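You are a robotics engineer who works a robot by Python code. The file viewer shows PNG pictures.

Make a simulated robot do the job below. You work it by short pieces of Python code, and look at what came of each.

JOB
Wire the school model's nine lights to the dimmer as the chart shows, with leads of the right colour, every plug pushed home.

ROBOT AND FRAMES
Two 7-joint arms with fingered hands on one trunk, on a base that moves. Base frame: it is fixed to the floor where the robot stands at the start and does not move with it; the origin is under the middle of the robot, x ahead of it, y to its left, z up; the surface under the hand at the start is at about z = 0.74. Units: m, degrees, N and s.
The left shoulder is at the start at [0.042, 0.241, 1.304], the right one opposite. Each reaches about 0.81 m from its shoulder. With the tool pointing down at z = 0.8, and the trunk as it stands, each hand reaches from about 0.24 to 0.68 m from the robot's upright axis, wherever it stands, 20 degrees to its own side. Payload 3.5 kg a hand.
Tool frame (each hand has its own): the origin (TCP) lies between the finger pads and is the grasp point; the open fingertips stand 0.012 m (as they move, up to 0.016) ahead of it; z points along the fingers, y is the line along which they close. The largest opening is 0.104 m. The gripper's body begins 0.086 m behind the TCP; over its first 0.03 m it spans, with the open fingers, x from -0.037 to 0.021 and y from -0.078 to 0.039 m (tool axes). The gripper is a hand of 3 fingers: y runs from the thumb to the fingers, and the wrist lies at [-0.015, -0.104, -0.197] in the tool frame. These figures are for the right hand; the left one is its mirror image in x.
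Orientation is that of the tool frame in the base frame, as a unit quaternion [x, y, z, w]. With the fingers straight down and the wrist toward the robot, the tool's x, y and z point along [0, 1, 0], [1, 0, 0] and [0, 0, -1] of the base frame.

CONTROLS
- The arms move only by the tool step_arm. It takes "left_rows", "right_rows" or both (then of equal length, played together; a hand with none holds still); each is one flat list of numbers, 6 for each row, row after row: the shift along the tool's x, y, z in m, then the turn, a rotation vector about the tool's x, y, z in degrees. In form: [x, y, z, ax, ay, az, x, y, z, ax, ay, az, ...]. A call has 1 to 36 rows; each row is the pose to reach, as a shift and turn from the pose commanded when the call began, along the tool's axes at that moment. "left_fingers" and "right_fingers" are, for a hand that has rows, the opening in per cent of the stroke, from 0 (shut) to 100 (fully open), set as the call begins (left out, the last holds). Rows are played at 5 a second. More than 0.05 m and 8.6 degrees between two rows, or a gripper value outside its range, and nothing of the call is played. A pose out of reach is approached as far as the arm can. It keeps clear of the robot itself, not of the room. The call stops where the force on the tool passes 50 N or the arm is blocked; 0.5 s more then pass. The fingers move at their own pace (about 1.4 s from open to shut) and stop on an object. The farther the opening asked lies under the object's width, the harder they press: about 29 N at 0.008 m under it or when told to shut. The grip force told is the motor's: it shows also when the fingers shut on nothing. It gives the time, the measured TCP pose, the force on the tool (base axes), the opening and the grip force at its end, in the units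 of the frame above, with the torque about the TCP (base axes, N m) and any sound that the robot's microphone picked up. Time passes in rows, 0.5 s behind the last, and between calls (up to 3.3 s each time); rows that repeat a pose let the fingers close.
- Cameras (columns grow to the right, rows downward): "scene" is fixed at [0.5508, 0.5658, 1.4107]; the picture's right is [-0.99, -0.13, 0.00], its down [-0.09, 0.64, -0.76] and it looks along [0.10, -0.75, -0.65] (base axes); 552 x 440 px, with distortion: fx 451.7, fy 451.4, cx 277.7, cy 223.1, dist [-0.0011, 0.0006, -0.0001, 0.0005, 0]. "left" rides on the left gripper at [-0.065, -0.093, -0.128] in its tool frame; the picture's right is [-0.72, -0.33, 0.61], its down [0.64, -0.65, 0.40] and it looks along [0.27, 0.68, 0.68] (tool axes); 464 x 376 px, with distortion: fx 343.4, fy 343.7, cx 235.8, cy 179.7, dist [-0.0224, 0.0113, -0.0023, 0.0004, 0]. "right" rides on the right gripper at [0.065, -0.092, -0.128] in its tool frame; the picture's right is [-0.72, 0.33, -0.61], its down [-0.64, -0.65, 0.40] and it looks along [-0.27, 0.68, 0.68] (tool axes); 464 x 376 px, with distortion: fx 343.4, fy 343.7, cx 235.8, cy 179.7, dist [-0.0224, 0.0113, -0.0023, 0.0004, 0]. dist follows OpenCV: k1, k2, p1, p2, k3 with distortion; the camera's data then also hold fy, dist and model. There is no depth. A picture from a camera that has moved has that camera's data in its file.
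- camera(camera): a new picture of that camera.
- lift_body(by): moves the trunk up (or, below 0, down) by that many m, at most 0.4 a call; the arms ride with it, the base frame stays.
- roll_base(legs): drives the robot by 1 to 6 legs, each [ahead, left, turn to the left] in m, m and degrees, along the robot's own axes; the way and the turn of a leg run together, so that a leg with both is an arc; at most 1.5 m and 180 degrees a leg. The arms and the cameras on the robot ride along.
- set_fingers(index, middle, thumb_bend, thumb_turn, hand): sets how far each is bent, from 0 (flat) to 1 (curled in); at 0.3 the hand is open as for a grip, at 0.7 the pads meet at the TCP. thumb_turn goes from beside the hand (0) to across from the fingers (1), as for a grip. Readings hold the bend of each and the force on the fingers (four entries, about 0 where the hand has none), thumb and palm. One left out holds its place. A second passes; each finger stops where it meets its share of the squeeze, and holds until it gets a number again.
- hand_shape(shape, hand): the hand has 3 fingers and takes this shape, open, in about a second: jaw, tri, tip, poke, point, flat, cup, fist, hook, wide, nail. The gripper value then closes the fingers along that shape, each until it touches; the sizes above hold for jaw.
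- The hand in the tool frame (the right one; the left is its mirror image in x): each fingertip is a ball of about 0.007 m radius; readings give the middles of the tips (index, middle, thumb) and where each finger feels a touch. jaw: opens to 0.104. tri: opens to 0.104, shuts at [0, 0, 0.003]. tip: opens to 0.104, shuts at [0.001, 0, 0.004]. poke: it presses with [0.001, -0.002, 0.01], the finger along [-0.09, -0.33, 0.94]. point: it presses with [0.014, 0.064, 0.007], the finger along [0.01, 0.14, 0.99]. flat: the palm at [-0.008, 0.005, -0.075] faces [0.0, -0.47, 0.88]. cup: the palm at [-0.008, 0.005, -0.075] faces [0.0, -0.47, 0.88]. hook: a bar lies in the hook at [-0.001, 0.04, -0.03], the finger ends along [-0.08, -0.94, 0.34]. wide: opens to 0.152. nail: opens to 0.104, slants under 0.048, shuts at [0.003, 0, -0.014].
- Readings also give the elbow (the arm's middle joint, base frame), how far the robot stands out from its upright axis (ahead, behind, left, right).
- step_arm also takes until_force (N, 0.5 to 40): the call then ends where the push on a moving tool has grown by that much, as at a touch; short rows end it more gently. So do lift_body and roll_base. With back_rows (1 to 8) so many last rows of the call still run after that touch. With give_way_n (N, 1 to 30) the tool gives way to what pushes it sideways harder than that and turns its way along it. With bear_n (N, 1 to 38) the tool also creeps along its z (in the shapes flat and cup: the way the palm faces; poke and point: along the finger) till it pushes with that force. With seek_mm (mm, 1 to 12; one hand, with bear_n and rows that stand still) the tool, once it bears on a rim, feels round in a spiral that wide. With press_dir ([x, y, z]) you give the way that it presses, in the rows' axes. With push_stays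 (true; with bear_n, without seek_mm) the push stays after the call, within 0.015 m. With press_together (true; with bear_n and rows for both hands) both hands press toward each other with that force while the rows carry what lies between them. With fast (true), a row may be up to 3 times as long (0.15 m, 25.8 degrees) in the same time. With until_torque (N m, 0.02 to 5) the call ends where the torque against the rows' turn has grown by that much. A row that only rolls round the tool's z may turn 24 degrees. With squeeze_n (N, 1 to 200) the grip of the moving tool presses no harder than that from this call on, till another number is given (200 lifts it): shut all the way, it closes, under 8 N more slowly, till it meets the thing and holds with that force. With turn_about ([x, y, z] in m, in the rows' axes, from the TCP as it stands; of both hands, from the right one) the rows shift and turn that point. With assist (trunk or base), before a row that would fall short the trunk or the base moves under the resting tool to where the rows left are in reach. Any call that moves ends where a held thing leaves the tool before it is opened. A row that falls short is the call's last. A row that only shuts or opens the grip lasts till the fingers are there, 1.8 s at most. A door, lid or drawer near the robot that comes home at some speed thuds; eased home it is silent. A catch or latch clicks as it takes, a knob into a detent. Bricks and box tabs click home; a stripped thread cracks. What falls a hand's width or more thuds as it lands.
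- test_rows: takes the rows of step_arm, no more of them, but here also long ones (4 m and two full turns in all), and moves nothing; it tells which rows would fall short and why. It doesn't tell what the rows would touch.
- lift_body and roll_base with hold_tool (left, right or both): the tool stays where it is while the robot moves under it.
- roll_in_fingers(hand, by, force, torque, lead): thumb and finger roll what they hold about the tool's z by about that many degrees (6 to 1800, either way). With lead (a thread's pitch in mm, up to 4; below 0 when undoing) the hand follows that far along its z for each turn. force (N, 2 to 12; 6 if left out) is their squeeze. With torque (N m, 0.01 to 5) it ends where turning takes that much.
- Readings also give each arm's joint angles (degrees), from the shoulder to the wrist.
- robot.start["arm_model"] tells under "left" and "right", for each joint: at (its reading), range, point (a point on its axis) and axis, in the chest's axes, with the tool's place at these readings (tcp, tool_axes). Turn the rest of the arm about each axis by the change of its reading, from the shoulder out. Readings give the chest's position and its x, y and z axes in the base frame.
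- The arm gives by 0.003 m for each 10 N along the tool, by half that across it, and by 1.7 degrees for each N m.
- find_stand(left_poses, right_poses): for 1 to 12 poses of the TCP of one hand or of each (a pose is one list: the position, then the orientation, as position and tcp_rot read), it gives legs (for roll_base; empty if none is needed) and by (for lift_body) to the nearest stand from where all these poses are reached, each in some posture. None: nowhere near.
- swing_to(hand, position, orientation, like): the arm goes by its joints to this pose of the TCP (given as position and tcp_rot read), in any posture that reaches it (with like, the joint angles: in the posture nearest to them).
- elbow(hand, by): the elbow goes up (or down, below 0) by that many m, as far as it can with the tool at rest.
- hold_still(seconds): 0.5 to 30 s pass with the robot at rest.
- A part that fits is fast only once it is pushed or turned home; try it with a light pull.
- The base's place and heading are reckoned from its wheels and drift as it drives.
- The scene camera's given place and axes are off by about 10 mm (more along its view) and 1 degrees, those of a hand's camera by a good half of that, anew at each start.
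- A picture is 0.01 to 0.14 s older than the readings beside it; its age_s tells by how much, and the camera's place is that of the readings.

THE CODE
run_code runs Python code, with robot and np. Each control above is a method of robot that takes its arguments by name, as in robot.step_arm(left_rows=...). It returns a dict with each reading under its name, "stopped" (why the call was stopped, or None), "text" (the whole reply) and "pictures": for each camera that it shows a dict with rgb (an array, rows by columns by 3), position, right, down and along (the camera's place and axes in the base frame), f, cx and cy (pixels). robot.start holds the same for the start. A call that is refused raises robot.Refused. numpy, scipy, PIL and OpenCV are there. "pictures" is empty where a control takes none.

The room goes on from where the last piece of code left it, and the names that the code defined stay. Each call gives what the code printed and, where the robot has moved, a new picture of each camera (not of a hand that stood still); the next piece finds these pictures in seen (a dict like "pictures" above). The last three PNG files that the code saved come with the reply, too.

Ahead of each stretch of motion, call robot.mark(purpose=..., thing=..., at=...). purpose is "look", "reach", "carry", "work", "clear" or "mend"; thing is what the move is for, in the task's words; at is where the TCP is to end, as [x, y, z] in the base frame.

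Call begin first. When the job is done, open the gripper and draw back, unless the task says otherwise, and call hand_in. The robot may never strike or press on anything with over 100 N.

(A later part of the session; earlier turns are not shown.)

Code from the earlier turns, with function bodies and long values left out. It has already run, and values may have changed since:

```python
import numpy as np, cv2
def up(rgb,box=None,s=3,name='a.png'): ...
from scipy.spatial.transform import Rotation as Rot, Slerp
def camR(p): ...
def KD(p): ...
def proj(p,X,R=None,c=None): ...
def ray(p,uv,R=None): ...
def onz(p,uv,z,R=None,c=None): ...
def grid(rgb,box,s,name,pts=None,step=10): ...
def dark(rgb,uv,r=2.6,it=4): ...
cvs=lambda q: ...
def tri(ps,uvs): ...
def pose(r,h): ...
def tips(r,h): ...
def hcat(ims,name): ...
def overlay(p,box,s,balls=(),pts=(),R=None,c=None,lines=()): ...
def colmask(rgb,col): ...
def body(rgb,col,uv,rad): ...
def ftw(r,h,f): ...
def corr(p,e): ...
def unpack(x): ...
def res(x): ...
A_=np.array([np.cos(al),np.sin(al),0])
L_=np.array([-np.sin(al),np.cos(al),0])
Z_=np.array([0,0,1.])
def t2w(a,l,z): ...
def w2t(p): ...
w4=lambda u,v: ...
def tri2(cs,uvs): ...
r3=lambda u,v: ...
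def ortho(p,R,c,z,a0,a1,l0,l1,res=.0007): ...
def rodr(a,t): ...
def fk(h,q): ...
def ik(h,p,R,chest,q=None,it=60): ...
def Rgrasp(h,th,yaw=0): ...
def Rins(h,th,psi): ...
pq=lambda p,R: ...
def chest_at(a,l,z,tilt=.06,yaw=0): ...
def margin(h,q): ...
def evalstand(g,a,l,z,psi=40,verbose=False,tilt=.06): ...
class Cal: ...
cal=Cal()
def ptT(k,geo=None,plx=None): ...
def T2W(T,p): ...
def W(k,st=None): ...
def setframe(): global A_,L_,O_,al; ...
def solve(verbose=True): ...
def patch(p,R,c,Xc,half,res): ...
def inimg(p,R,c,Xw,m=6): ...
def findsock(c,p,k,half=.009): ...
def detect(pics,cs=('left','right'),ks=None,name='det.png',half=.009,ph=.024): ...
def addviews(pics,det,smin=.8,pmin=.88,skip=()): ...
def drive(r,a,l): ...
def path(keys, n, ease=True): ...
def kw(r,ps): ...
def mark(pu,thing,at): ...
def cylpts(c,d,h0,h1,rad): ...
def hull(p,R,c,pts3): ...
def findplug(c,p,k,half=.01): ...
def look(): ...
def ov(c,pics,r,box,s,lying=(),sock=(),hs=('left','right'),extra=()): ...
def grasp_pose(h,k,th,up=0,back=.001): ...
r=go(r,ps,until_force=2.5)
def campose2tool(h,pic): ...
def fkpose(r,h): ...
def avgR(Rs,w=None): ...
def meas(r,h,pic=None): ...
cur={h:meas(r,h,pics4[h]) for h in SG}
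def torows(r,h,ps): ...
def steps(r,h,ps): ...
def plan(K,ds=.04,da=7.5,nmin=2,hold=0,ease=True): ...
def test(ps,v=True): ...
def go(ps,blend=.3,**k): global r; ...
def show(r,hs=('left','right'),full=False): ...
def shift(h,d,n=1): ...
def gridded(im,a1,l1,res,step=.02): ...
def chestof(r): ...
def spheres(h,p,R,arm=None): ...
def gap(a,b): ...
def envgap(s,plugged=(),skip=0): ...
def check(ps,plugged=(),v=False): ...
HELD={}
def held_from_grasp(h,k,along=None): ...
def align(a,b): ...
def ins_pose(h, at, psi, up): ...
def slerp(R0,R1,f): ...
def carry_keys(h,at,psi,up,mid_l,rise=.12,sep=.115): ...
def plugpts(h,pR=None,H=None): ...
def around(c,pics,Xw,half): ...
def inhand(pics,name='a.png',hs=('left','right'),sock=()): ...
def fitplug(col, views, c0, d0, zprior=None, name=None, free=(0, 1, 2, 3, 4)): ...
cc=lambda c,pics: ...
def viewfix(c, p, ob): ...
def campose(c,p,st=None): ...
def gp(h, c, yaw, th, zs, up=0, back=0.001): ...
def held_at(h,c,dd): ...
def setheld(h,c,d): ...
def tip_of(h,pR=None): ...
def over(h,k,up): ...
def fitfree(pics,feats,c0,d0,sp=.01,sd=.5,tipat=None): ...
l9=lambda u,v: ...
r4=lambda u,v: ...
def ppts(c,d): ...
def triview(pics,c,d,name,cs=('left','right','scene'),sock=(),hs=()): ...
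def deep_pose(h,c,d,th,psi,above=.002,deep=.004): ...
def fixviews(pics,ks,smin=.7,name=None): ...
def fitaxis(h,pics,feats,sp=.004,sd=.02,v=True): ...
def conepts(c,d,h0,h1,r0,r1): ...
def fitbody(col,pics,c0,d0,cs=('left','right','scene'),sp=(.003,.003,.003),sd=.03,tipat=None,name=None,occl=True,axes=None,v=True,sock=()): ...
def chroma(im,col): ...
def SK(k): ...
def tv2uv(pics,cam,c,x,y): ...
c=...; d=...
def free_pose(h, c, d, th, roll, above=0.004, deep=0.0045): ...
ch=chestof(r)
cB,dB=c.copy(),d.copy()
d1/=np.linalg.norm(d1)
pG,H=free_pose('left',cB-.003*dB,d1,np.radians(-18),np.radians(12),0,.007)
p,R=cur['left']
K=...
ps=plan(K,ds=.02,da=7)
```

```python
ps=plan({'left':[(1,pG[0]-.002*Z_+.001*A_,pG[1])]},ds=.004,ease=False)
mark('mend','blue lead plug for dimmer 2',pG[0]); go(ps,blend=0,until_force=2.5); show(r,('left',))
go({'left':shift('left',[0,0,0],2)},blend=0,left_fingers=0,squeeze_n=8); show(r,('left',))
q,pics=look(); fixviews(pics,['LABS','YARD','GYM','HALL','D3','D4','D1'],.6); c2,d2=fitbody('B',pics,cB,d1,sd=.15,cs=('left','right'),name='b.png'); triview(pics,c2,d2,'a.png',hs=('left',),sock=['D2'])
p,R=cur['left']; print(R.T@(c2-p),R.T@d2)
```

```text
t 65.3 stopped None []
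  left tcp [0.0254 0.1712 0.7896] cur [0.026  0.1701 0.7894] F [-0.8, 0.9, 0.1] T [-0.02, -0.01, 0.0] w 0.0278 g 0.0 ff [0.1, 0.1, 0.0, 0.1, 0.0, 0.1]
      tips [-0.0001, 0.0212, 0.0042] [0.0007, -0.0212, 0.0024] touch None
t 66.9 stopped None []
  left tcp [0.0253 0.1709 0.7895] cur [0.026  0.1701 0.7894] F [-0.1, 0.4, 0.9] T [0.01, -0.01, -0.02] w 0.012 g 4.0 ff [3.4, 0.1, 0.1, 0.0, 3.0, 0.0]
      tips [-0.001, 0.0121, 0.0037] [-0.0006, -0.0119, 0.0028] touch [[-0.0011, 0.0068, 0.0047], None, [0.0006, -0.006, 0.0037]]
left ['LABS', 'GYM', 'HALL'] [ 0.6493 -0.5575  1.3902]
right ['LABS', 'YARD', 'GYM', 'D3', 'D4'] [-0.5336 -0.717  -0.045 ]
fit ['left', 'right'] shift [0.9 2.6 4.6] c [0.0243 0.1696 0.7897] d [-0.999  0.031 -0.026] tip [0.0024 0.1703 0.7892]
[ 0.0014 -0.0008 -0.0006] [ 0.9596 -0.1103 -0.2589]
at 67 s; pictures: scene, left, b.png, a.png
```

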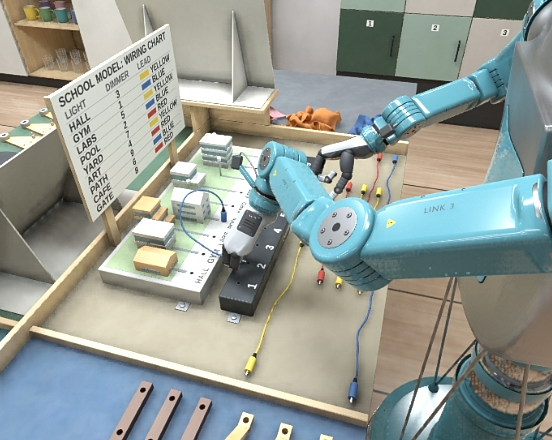

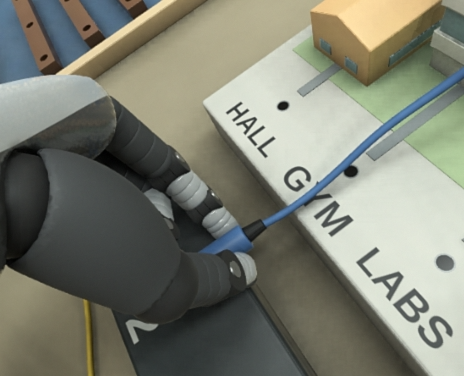

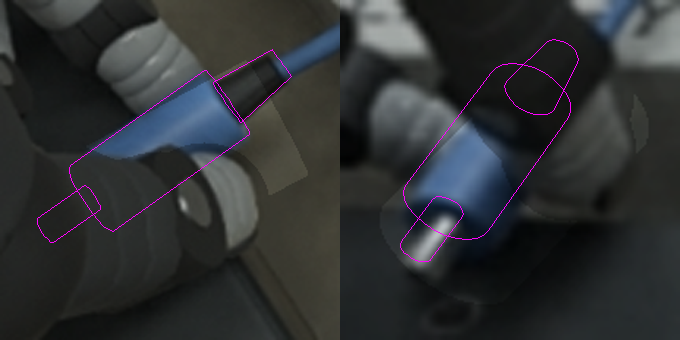

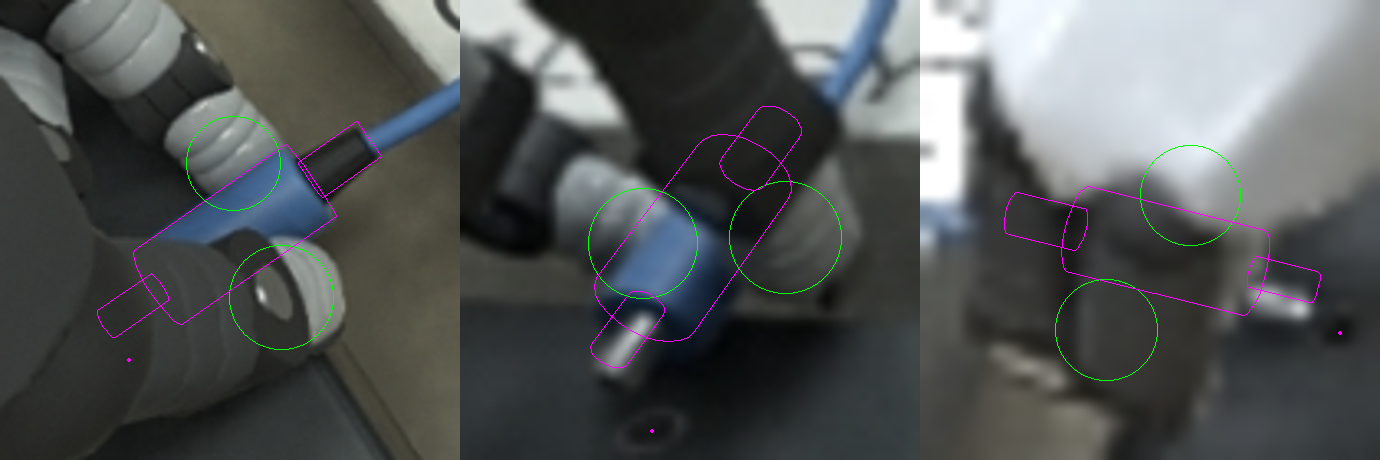

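```python
dt=np.array([.951,-.05,-.305]); dt/=np.linalg.norm(dt)
HELD['left']=dict(c=np.array([0,0,.0045])+.003*dt,d=dt,th=np.radians(-18))
def held_pose(h,c,d,th,roll):
    (p,R),H=free_pose(h,c,d,th,roll); R=align(R@HELD[h]['d'],d)@R; return c-R@HELD[h]['c'],R
cE=t2w(-.0385,.2,cal.geo[3]+.0061)
pE,RE=held_pose('left',cE,L_,np.radians(-18),np.radians(-18))
p,R=cur['left']
K={'left':[(.18,p+.018*Z_,slerp(R,RE,.05)),(.85,pE+.02*Z_,RE),(1,pE+.006*Z_,RE)]}
ps=plan(K,ds=.02,da=7); check(ps,['POOL'])
if test(ps):
    mark('mend','blue lead plug for dimmer 2',pE); go(ps); show(r,full=True)
    q,pics=look(); fixviews(pics,['LABS','YARD','GYM','HALL','D3','D4','D2','D1'],.6); p,R=cur['left']; c2,d2=fitbody('B',pics,p+R@HELD['left']['c'],R@HELD['left']['d'],sd=.08,name='b.png'); triview(pics,c2,d2,'a.png',hs=('left',))
    print(R.T@(c2-p),R.T@d2)
```

```text
hand gap 0.117 joint margin 13.6 env {'right': [(0.0802, 'box0'), (0.0976, 'box12'), (0.1629, 'box1')], 'left': [(0.0009, 'box0'), (0.0247, 'box1'), (0.0373, 'box12')]}
23 rows: every row is in reach
t 71.8 stopped None []
  left tcp [-0.0382  0.1975  0.7945] cur [-0.0393  0.1981  0.795 ] F [-0.3, -0.5, -0.5] T [-0.02, -0.01, 0.0] w 0.0112 g 3.3 ff [3.0, 0.0, 0.1, 0.1, 3.0, 0.1]
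      tips [-0.001, 0.0121, 0.0037] [-0.0006, -0.0124, 0.0034] touch [[-0.0015, 0.0077, 0.0039], None, [0.0001, -0.0063, 0.0029]]
      q [71.8, 26.6, -113.5, 104.2, -8.8, -61.4, 122.2] elbow [-0.213  0.522  1.068]
  right tcp [-0.1104 -0.011   0.8482] cur [-0.1101 -0.0103  0.8495] F [0.4, -0.1, 0.5] T [0.02, -0.02, 0.0] w 0.0258 g 0.0 ff [0.0, 0.0, 0.1, 0.0, 0.0, 0.0]
      tips [0.0002, 0.0193, 0.004] [-0.0005, -0.0204, 0.0036] touch None
      q [4.1, 56.1, -32.0, 128.4, 14.3, -41.6, 90.9] elbow [-0.445 -0.311  1.021]
left ['LABS', 'YARD', 'GYM', 'D3', 'D4', 'D2', 'D1'] [0.3783 0.0791 0.266 ]
right ['LABS', 'YARD', 'GYM', 'HALL', 'D3', 'D4', 'D2'] [-0.7033 -0.7311 -0.0958]
fit ['left', 'scene'] shift [0.6 0.2 0.9] c [-0.0375  0.2     0.7918] d [-0.102  0.994 -0.037] tip [-0.0397  0.2219  0.791 ]
[0.0029 0.0007 0.0028] [ 0.9412 -0.1586 -0.2982]
at 72 s; pictures: scene, left, b.png, a.png
```

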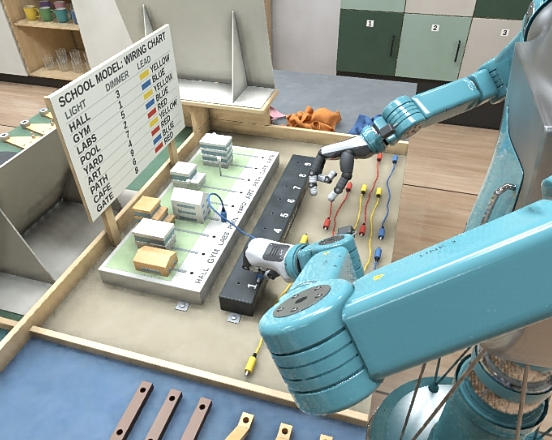

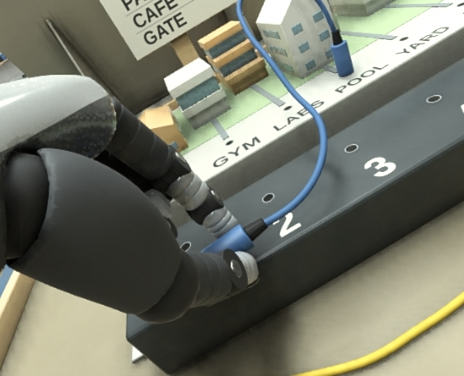

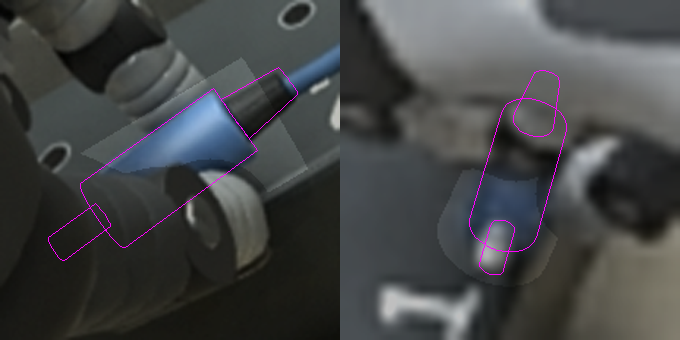

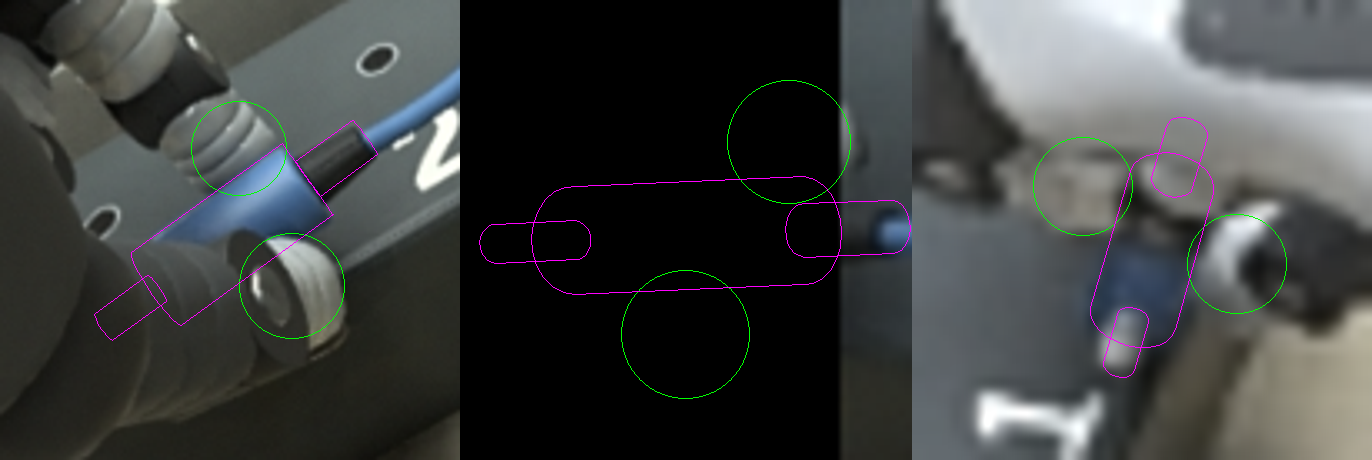

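```python
pics16=pics
print(w2t(onz(pics16['left'],[(300,232),(400,171)],cal.geo[3],*campose('left',pics16['left']))))
setheld('left',c2,d2); HELD['left']['c'][2]=.0038
p,R=cur['left']
ps=plan({'left':[(1,p+.0012*A_-.009*Z_,R)]},ds=.003,ease=False)
mark('mend','blue lead plug for dimmer 2',ps['left'][-1][0]); go(ps,blend=0,until_force=1.5); show(r,('left',))
q,pics=look(); fixviews(pics,['LABS','YARD','GYM','HALL','D3','D4','D2','D1'],.6); p,R=cur['left']; c2,d2=fitbody('B',pics,p+R@HELD['left']['c'],R@HELD['left']['d'],sd=.08,name='b.png')
gridded(ortho(pics['left'],*campose('left',pics['left']),cal.geo[3],-.07,.03,.08,.24,.0002),.03,.24,.0002,.01).save('a.png')
```

```text
[[-0.0393  0.165   0.7789]
 [-0.0385  0.1084  0.7789]]
t 73.3 stopped stopped in row 4 (left hand): the force on the tool changed by as much as was asked; the commanded pose now lies on the row's line, as far along as the tool got []
  left tcp [-0.0383  0.1991  0.7884] cur [-0.0384  0.1984  0.7884] F [-0.4, -0.4, -0.2] T [0.03, 0.0, -0.02] w 0.0115 g 3.6 ff [3.0, 0.0, 0.0, 0.0, 3.1, 0.0]
      tips [-0.001, 0.0121, 0.0037] [-0.0006, -0.0124, 0.0034] touch [[-0.0015, 0.0065, 0.0038], None, [0.0001, -0.0054, 0.0033]]
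left ['LABS', 'YARD', 'GYM', 'D3', 'D4', 'D2'] [-0.2302 -0.6656 -0.3385]
right ['LABS', 'YARD', 'GYM', 'HALL', 'D3', 'D4', 'D2'] [-0.5337 -0.604  -0.1859]
fit ['left', 'scene'] shift [1.1 0.1 0.6] c [-0.0353  0.2003  0.785 ] d [-0.112  0.993  0.022] tip [-0.0377  0.2221  0.7855]
at 73 s; pictures: scene, left, b.png, a.png
```

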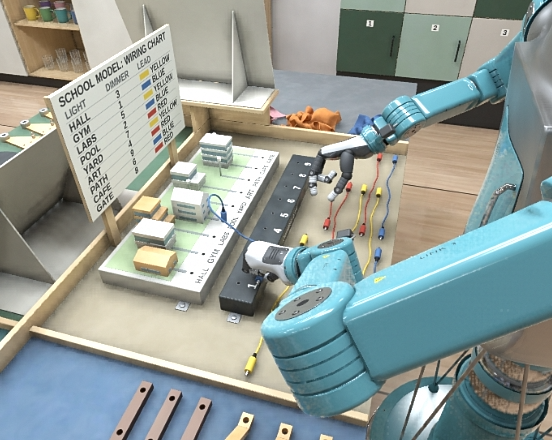

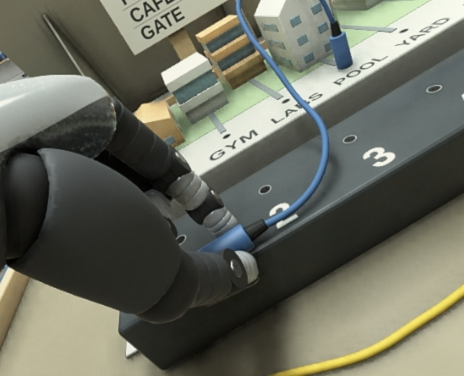

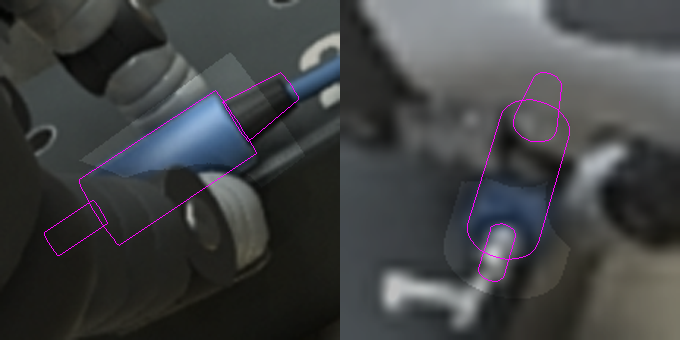

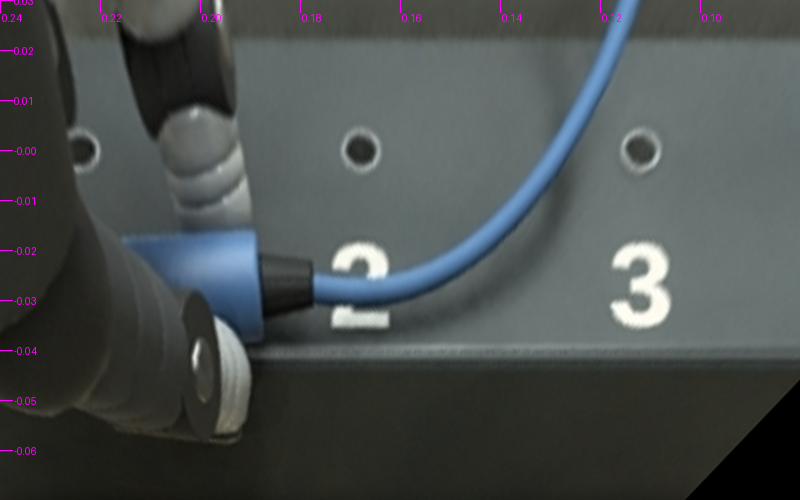

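```python
p,R=cur['left']; pv=np.array([0,0,.004]); piv=p+R@pv
Rn=R@Rot.from_rotvec([0,np.radians(-48),0]).as_matrix(); print('plug dir in tool',Rn.T@L_)
keys=[(.15,p,R)]+[(.15+.85*u,piv-slerp(R,Rn,u)@pv,slerp(R,Rn,u)) for u in(.25,.5,.75,1)]
ps=plan({'left':keys},ds=.01,da=7.5); check(ps,['POOL'])
if test(ps) and (Rn.T@L_)[2]>.3:
    go(ps,blend=0,left_fingers=14.5); show(r,('left',))
    q,pics=look(); fixviews(pics,['LABS','YARD','GYM','HALL','D3','D4','D2','D1'],.6); c3,d3=fitbody('B',pics,c2,d2,sd=.15,name='b.png'); triview(pics,c3,d3,'a.png',hs=('left',),cs=('left','scene'))
    p,R=cur['left']; print(R.T@(c3-p),R.T@d3)
```

```text
plug dir in tool [ 0.4076 -0.0517 -0.9117]
hand gap 0.167 joint margin 15.6 env {'right': [(0.0802, 'box0'), (0.0976, 'box12'), (0.1629, 'box1')], 'left': [(-0.0014, 'box0'), (0.007, 'box11'), (0.029, 'box12')]}
10 rows: every row is in reach
at 73 s; pictures: scene
```

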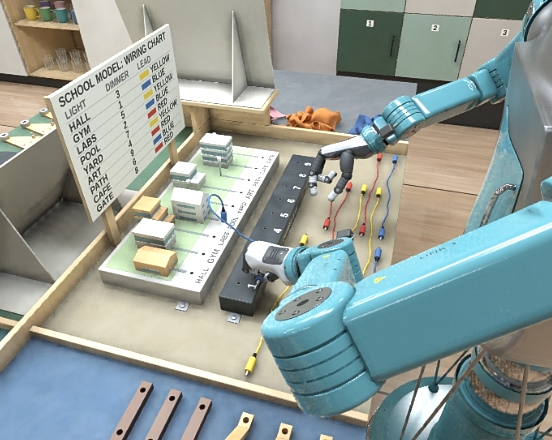

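```python
p,R=cur['left']; piv=p+R@pv
Rn=R@Rot.from_rotvec([0,np.radians(48),0]).as_matrix(); print('plug dir in tool',Rn.T@L_)
keys=[(.15,p,R)]+[(.15+.85*u,piv-slerp(R,Rn,u)@pv,slerp(R,Rn,u)) for u in(.25,.5,.75,1)]
ps=plan({'left':keys},ds=.01,da=7.5); check(ps,['POOL'])
if test(ps) and (Rn.T@L_)[2]>.3:
    go(ps,blend=0,left_fingers=14.5); show(r,('left',))
    q,pics=look(); fixviews(pics,['LABS','YARD','GYM','HALL','D3','D4','D2','D1'],.6); c3,d3=fitbody('B',pics,c2,d2,sd=.15,name='b.png'); triview(pics,c3,d3,'a.png',hs=('left',),cs=('left','scene'))
    p,R=cur['left']; print(R.T@(c3-p),R.T@d3)
```

```text
plug dir in tool [ 0.8641 -0.0517  0.5006]
hand gap 0.061 joint margin 15.6 env {'right': [(0.0802, 'box0'), (0.0976, 'box12'), (0.1629, 'box1')], 'left': [(-0.001, 'box0'), (0.0329, 'box12'), (0.0774, 'box1')]}
10 rows: every row is in reach
t 75.8 stopped None []
  left tcp [-0.0392  0.1957  0.7874] cur [-0.0384  0.1952  0.7881] F [0.1, 0.0, -0.2] T [-0.01, 0.01, 0.01] w 0.012 g 0.0 ff [0.4, 0.0, 0.0, 0.0, 0.4, 0.0]
      tips [-0.0008, 0.0137, 0.0034] [-0.0009, -0.0138, 0.003] touch [None, None, [0.002, -0.0073, 0.0034]]
left ['LABS', 'GYM', 'HALL', 'D3'] [-0.6758  0.1627 -0.6241]
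right ['LABS', 'YARD', 'GYM', 'HALL', 'D3', 'D4', 'D2'] [-0.5173 -0.7917 -0.2955]
fit ['left', 'scene'] shift [-3.3  0.   2.5] c [-0.0385  0.1998  0.7874] d [-0.368  0.913  0.177] tip [-0.0466  0.2199  0.7913]
[ 0.0037 -0.0005  0.0028] [ 0.9165 -0.3428  0.2059]
at 76 s; pictures: scene, left, b.png, a.png
```

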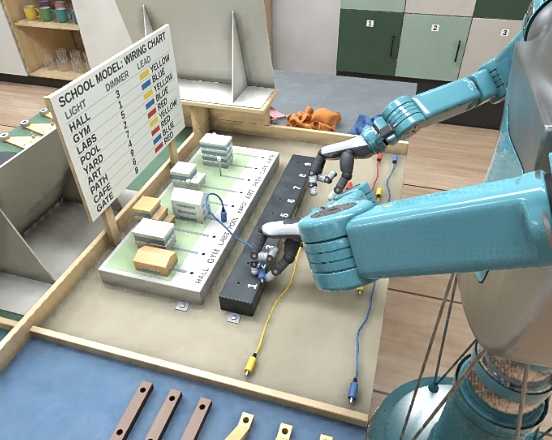

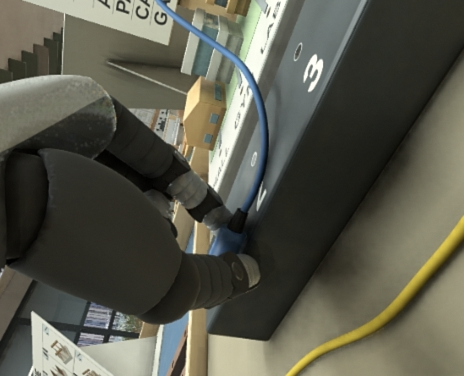

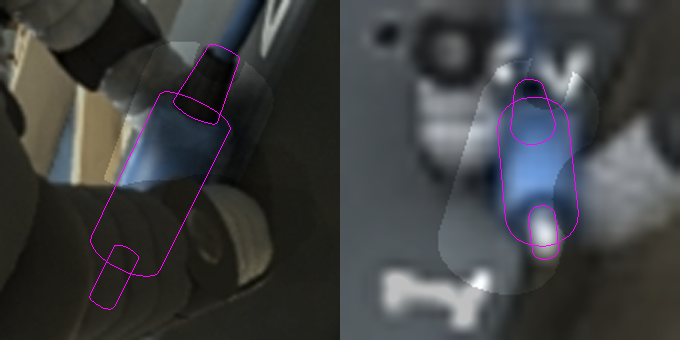

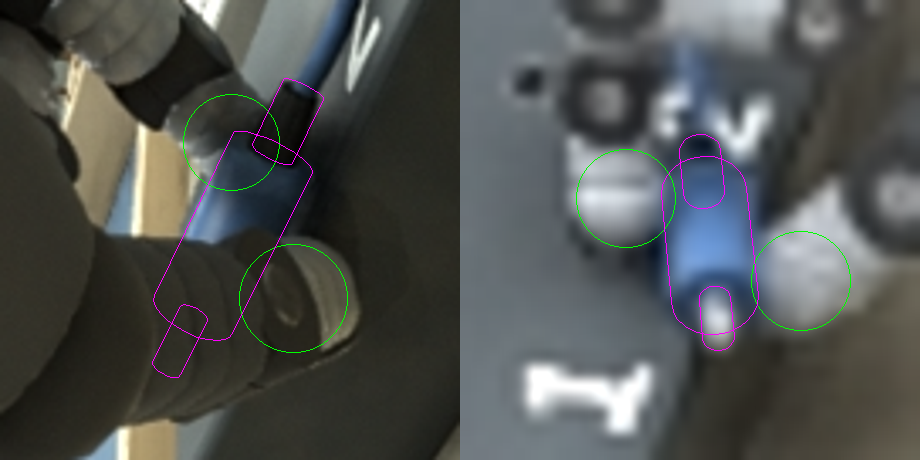

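```python
pics17=pics
grid(pics17['left']['rgb'],(195,190,275,280),10,'a.png',step=5)
grid(pics17['scene']['rgb'],(243,252,283,292),22,'b.png',step=5)
```

```text
at 76 s; pictures: a.png, b.png
```

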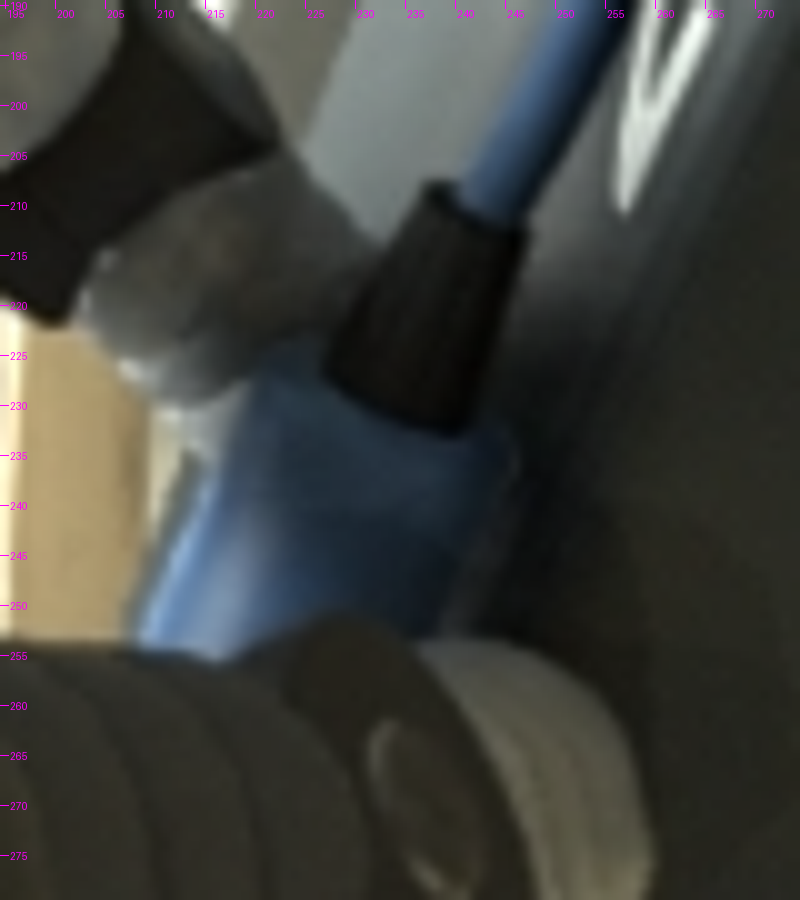

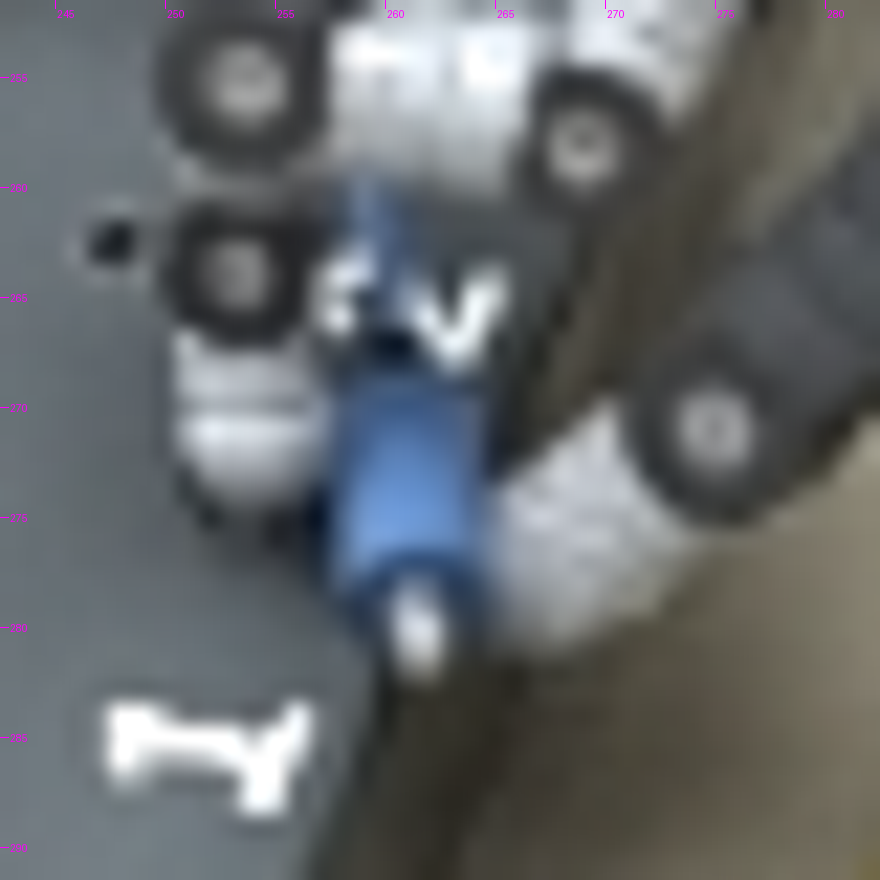

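```python
c3,d3=fitfree(pics17,[('left',-.013,(234,229.3),.5),('left',-.0235,(242.3,209.8),.5),('scene',.013,(261.2,279),.5),('scene',.0205,(261.7,281),.6),('scene',-.0235,(260.2,267.3),.6)],c3,d3)
p,R=cur['left']; print(R.T@(c3-p),R.T@d3); triview(pics17,c3,d3,'a.png',hs=('left',),cs=('left','scene'))
```

```text
res [-0.9  0.5  0.8 -0.7  0.3  0.1 -0.3  0.9  0.3  0.3 -0.   0.  -0.   0.1 -0. ] 
c [-0.0387  0.2002  0.7872] d [-0.3619  0.9212  0.1428] tilt 98.2 tip [-0.0467  0.2204  0.7903]
[ 0.0039 -0.0008  0.0031] [ 0.9064 -0.3479  0.2397]
at 76 s; pictures: a.png
```

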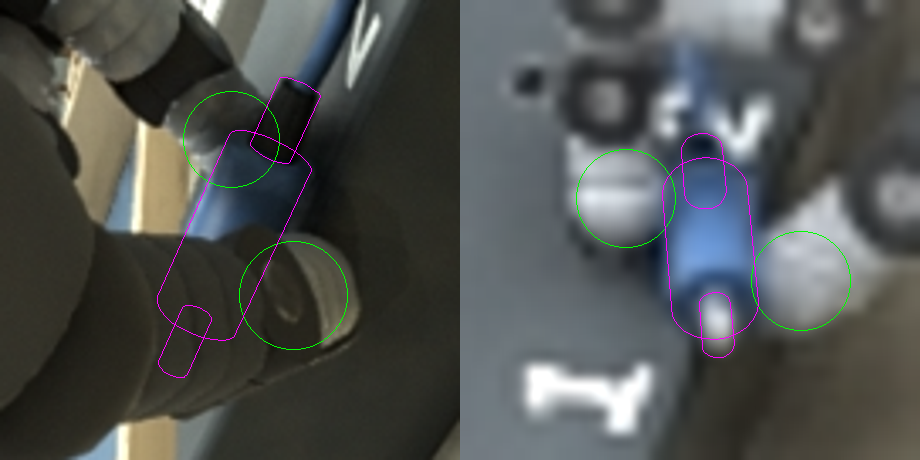

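```python
p,R=cur['left']; piv=p+R@pv
Rn=rodr(Z_,np.radians(14))@R@Rot.from_rotvec([0,np.radians(5),0]).as_matrix()
ps=plan({'left':[(1,piv+.0025*A_+.0008*Z_-Rn@pv,Rn)]},ds=.01,da=6,hold=1)
go(ps,blend=0); show(r,('left',))
q,pics=look(); fixviews(pics,['LABS','YARD','GYM','HALL','D3','D4','D2','D1'],.6); c4,d4=fitbody('B',pics,c3+.002*A_,d3,sd=.15); triview(pics,c4,d4,'a.png',hs=('left',),cs=('left','scene'))
p,R=cur['left']; print(R.T@(c4-p),R.T@d4)
```

```text
t 77.2 stopped None []
  left tcp [-0.0354  0.195   0.7877] cur [-0.0353  0.1947  0.7887] F [-0.9, 0.3, -0.8] T [0.04, 0.0, 0.01] w 0.0144 g 0.1 ff [0.2, 0.0, 0.0, 0.0, 0.8, 0.1]
      tips [-0.0008, 0.0137, 0.0034] [-0.0007, -0.0148, 0.003] touch [None, None, [-0.0016, -0.009, 0.004]]
left ['D3'] [-0.4293  0.4763 -0.9706]
right ['LABS', 'YARD', 'D3', 'D4'] [-0.4476 -0.6775 -0.1899]
fit ['left', 'scene'] shift [ 0.2 -0.1  4.2] c [-0.0365  0.2001  0.7914] d [-0.536  0.752  0.384] tip [-0.0483  0.2166  0.7999]
[0.0061 0.0007 0.0011] [ 0.9633 -0.2479  0.1028]
at 77 s; pictures: scene, left, a.png
```

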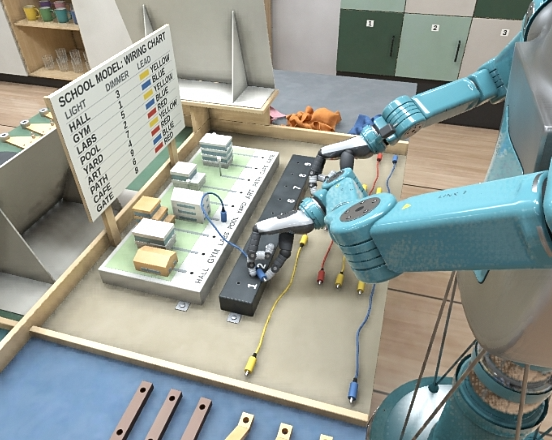

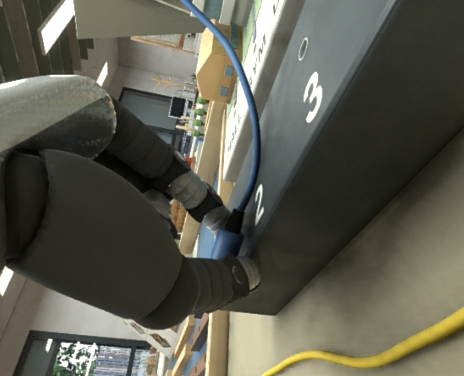

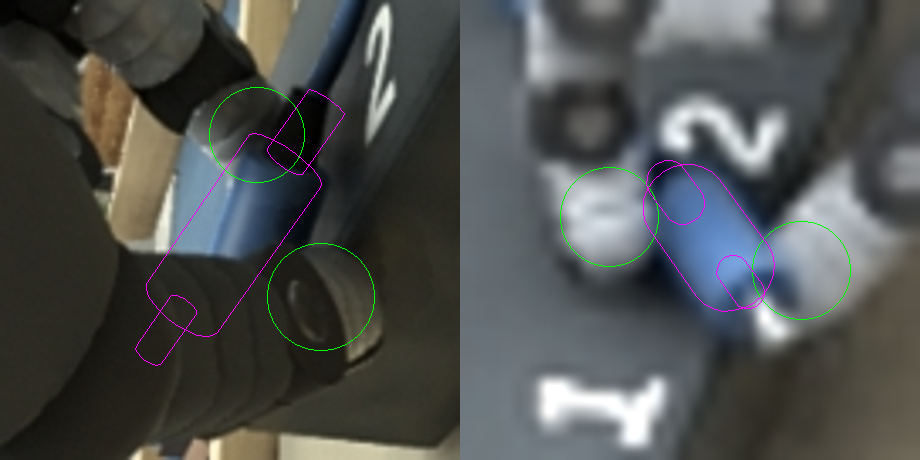

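```python
pics18=pics
g=lambda a:np.clip((np.asarray(a)/255.)**.6*255,0,255)
grid(g(pics18['left']['rgb']),(200,195,270,275),10,'a.png',step=5)
grid(pics18['scene']['rgb'],(243,252,283,292),20,'b.png',step=5)
```

```text
at 77 s; pictures: a.png, b.png
```

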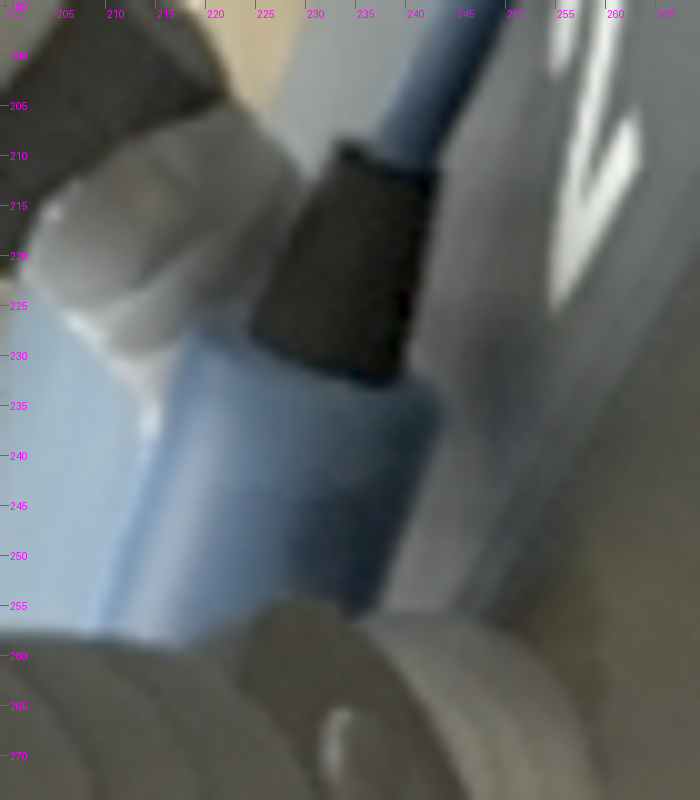

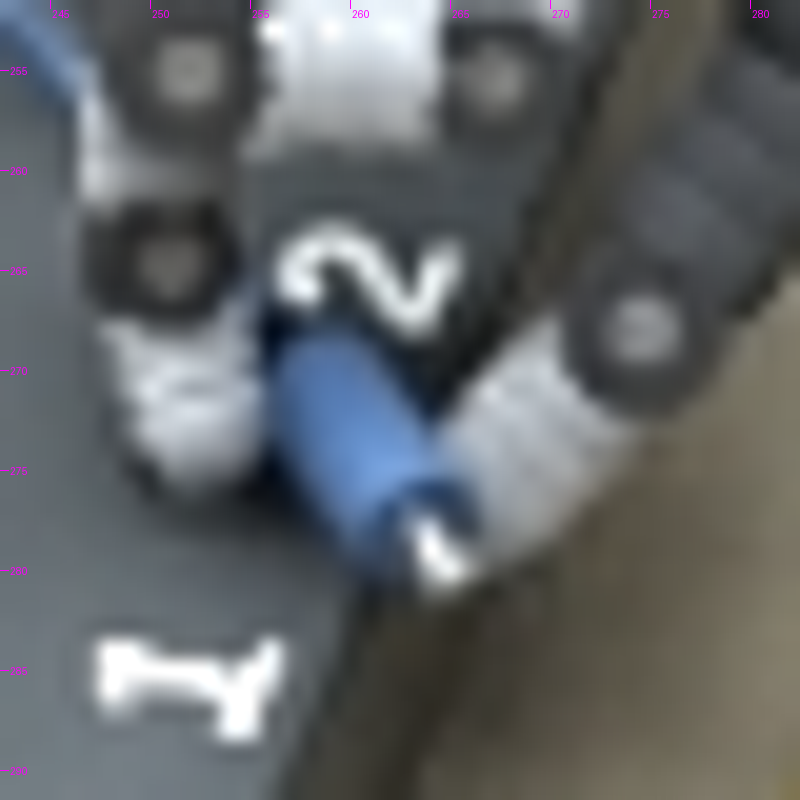

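```python
c4,d4=fitfree(pics18,[('left',-.013,(231.7,230.3),.5),('left',-.0235,(238.2,210.5),.5),('scene',.013,(263.2,277.8),.5),('scene',.0205,(264.7,279.9),.6),('scene',-.0235,(256.2,267.5),.8)],c3,d3)
p,R=cur['left']; print(R.T@(c4-p),R.T@d4); triview(pics18,c4,d4,'a.png',hs=('left',),cs=('left','scene'))
```

```text
res [-1.1  0.9  0.9 -1.1  0.1  0.5 -0.   0.7  0.5  0.1  0.  -0.   0.1 -0.1  0.6] 
c [-0.0384  0.1997  0.7882] d [-0.6268  0.7655  0.145 ] tilt 98.3 tip [-0.0521  0.2166  0.7914]
[ 0.0046 -0.0021  0.0031] [ 0.8697 -0.4039  0.2836]
at 77 s; pictures: a.png
```

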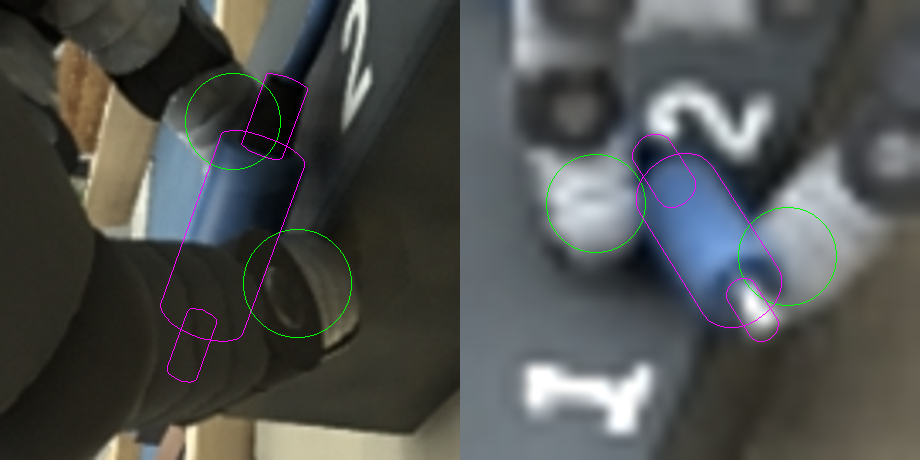

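```python
go({'left':shift('left',[0,0,0],4)},blend=0,left_fingers=0,squeeze_n=10); show(r,('left',))
q,pics=look(); fixviews(pics,['LABS','YARD','GYM','HALL','D3','D4','D2','D1'],.6); pics19=pics
grid(g(pics['left']['rgb']),(200,195,280,275),10,'a.png',step=5)
grid(pics['scene']['rgb'],(243,252,283,292),20,'b.png',step=5)
```

```text
t 78.5 stopped None []
  left tcp [-0.0362  0.194   0.79  ] cur [-0.0353  0.1947  0.7887] F [-0.8, -0.6, 3.4] T [-0.01, 0.01, -0.02] w 0.0082 g 9.8 ff [0.6, 0.0, 0.0, 0.0, 0.1, 0.0]
      tips [-0.0014, 0.002, 0.0023] [0.0011, -0.0086, 0.0017] touch [[-0.0032, 0.0064, -0.0143], None, None]
right ['LABS', 'YARD', 'GYM', 'D3', 'D4'] [-0.5551 -0.663  -0.1483]
at 79 s; pictures: scene, left, a.png, b.png
```

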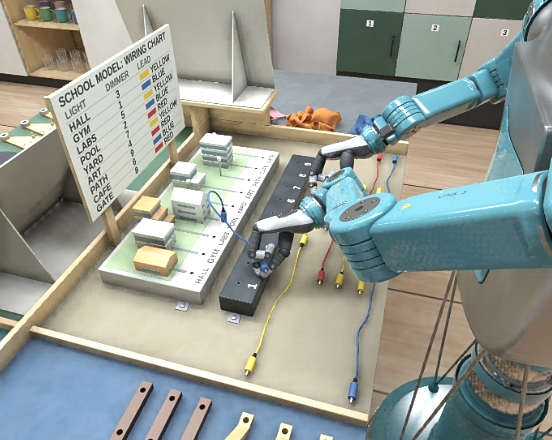

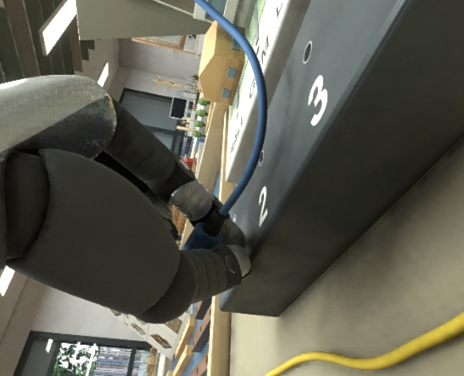

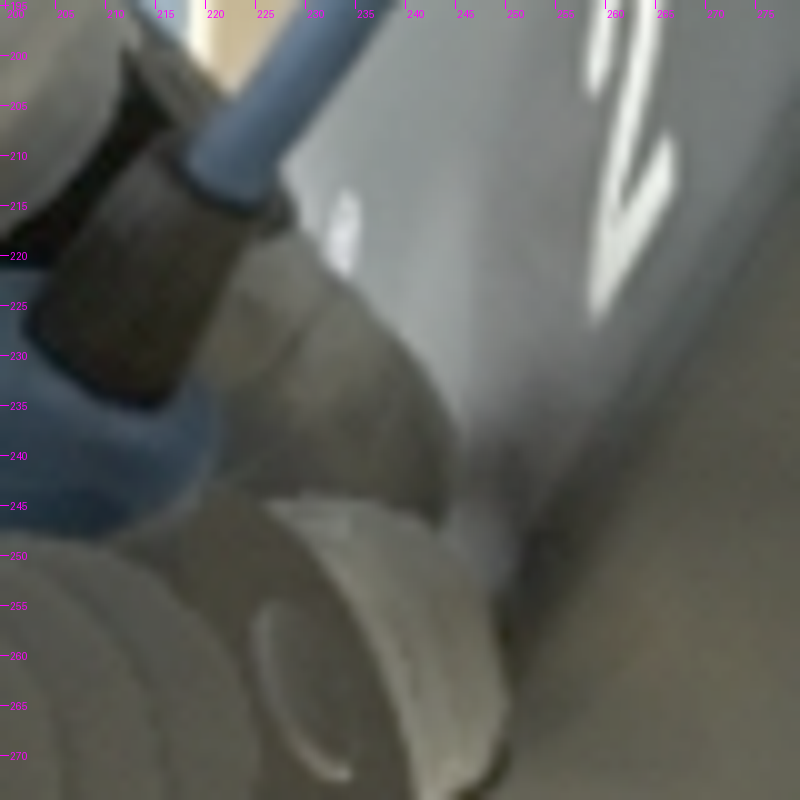

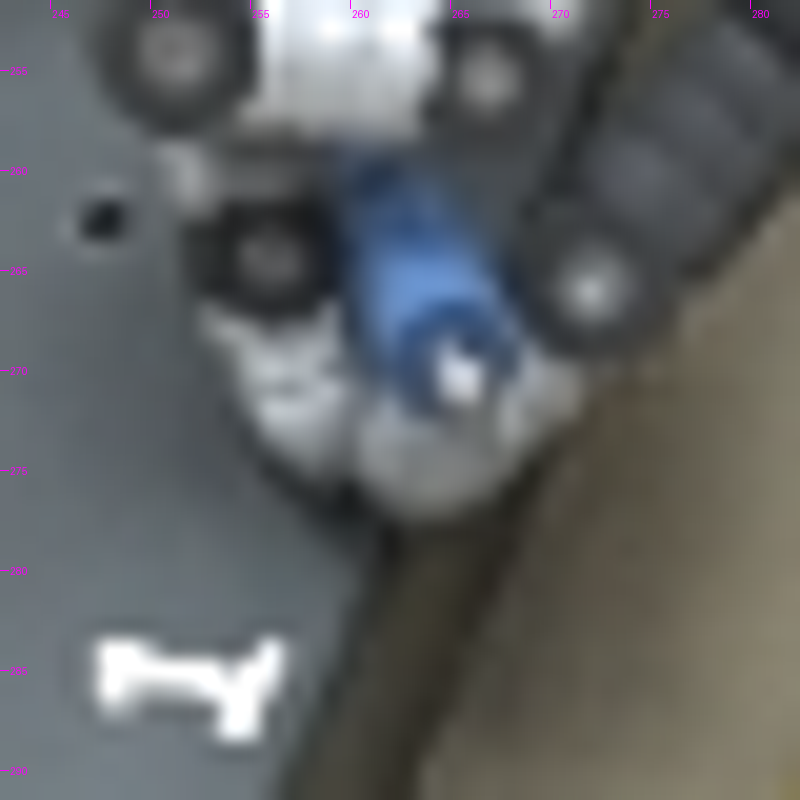

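```python
p,R=cur['left']; Rn=Rgrasp('left',np.radians(15),np.radians(32)); pn=t2w(-.004,.222,cal.geo[3]+.016)
K={'left':[(.3,p+.009*Z_+.004*A_,slerp(R,Rn,.25)),(.8,pn+.005*Z_,Rn),(1,pn,Rn)]}
ps=plan(K,ds=.012,da=6); check(ps,['POOL'])
if test(ps):
    mark('mend','blue lead plug for dimmer 2',pn); go(ps,blend=0); show(r,('left',))
    go({'left':shift('left',[0,0,0],2)},left_fingers=28); show(r,('left',))
    q,pics=look(); grid(pics['scene']['rgb'],(215,245,285,315),12,'b.png',step=5)
```

```text
hand gap 0.022 joint margin 7.6 env {'right': [(0.0802, 'box0'), (0.0976, 'box12'), (0.1629, 'box1')], 'left': [(-0.0012, 'box0'), (0.0357, 'box12'), (0.0434, 'box1')]}
12 rows: every row is in reach
t 81.5 stopped None []
  left tcp [-0.0039  0.2211  0.7946] cur [-0.004   0.222   0.7949] F [0.0, 0.6, -0.7] T [-0.01, -0.02, 0.0] w 0.0033 g 5.0 ff [0.2, 0.1, 0.0, 0.1, 0.0, 0.0]
      tips [-0.0012, 0.0035, 0.0038] [-0.0004, -0.0093, 0.0016] touch None
t 82.8 stopped None []
  left tcp [-0.0038  0.2217  0.7946] cur [-0.0039  0.2219  0.7948] F [0.2, -0.4, 1.0] T [-0.03, 0.0, 0.02] w 0.0286 g 0.2 ff [0.0, 0.0, 0.1, 0.1, 0.1, 0.0]
      tips [-0.0003, 0.0219, 0.0037] [0.0002, -0.0216, 0.0032] touch None
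at 83 s; pictures: scene, left, b.png
```

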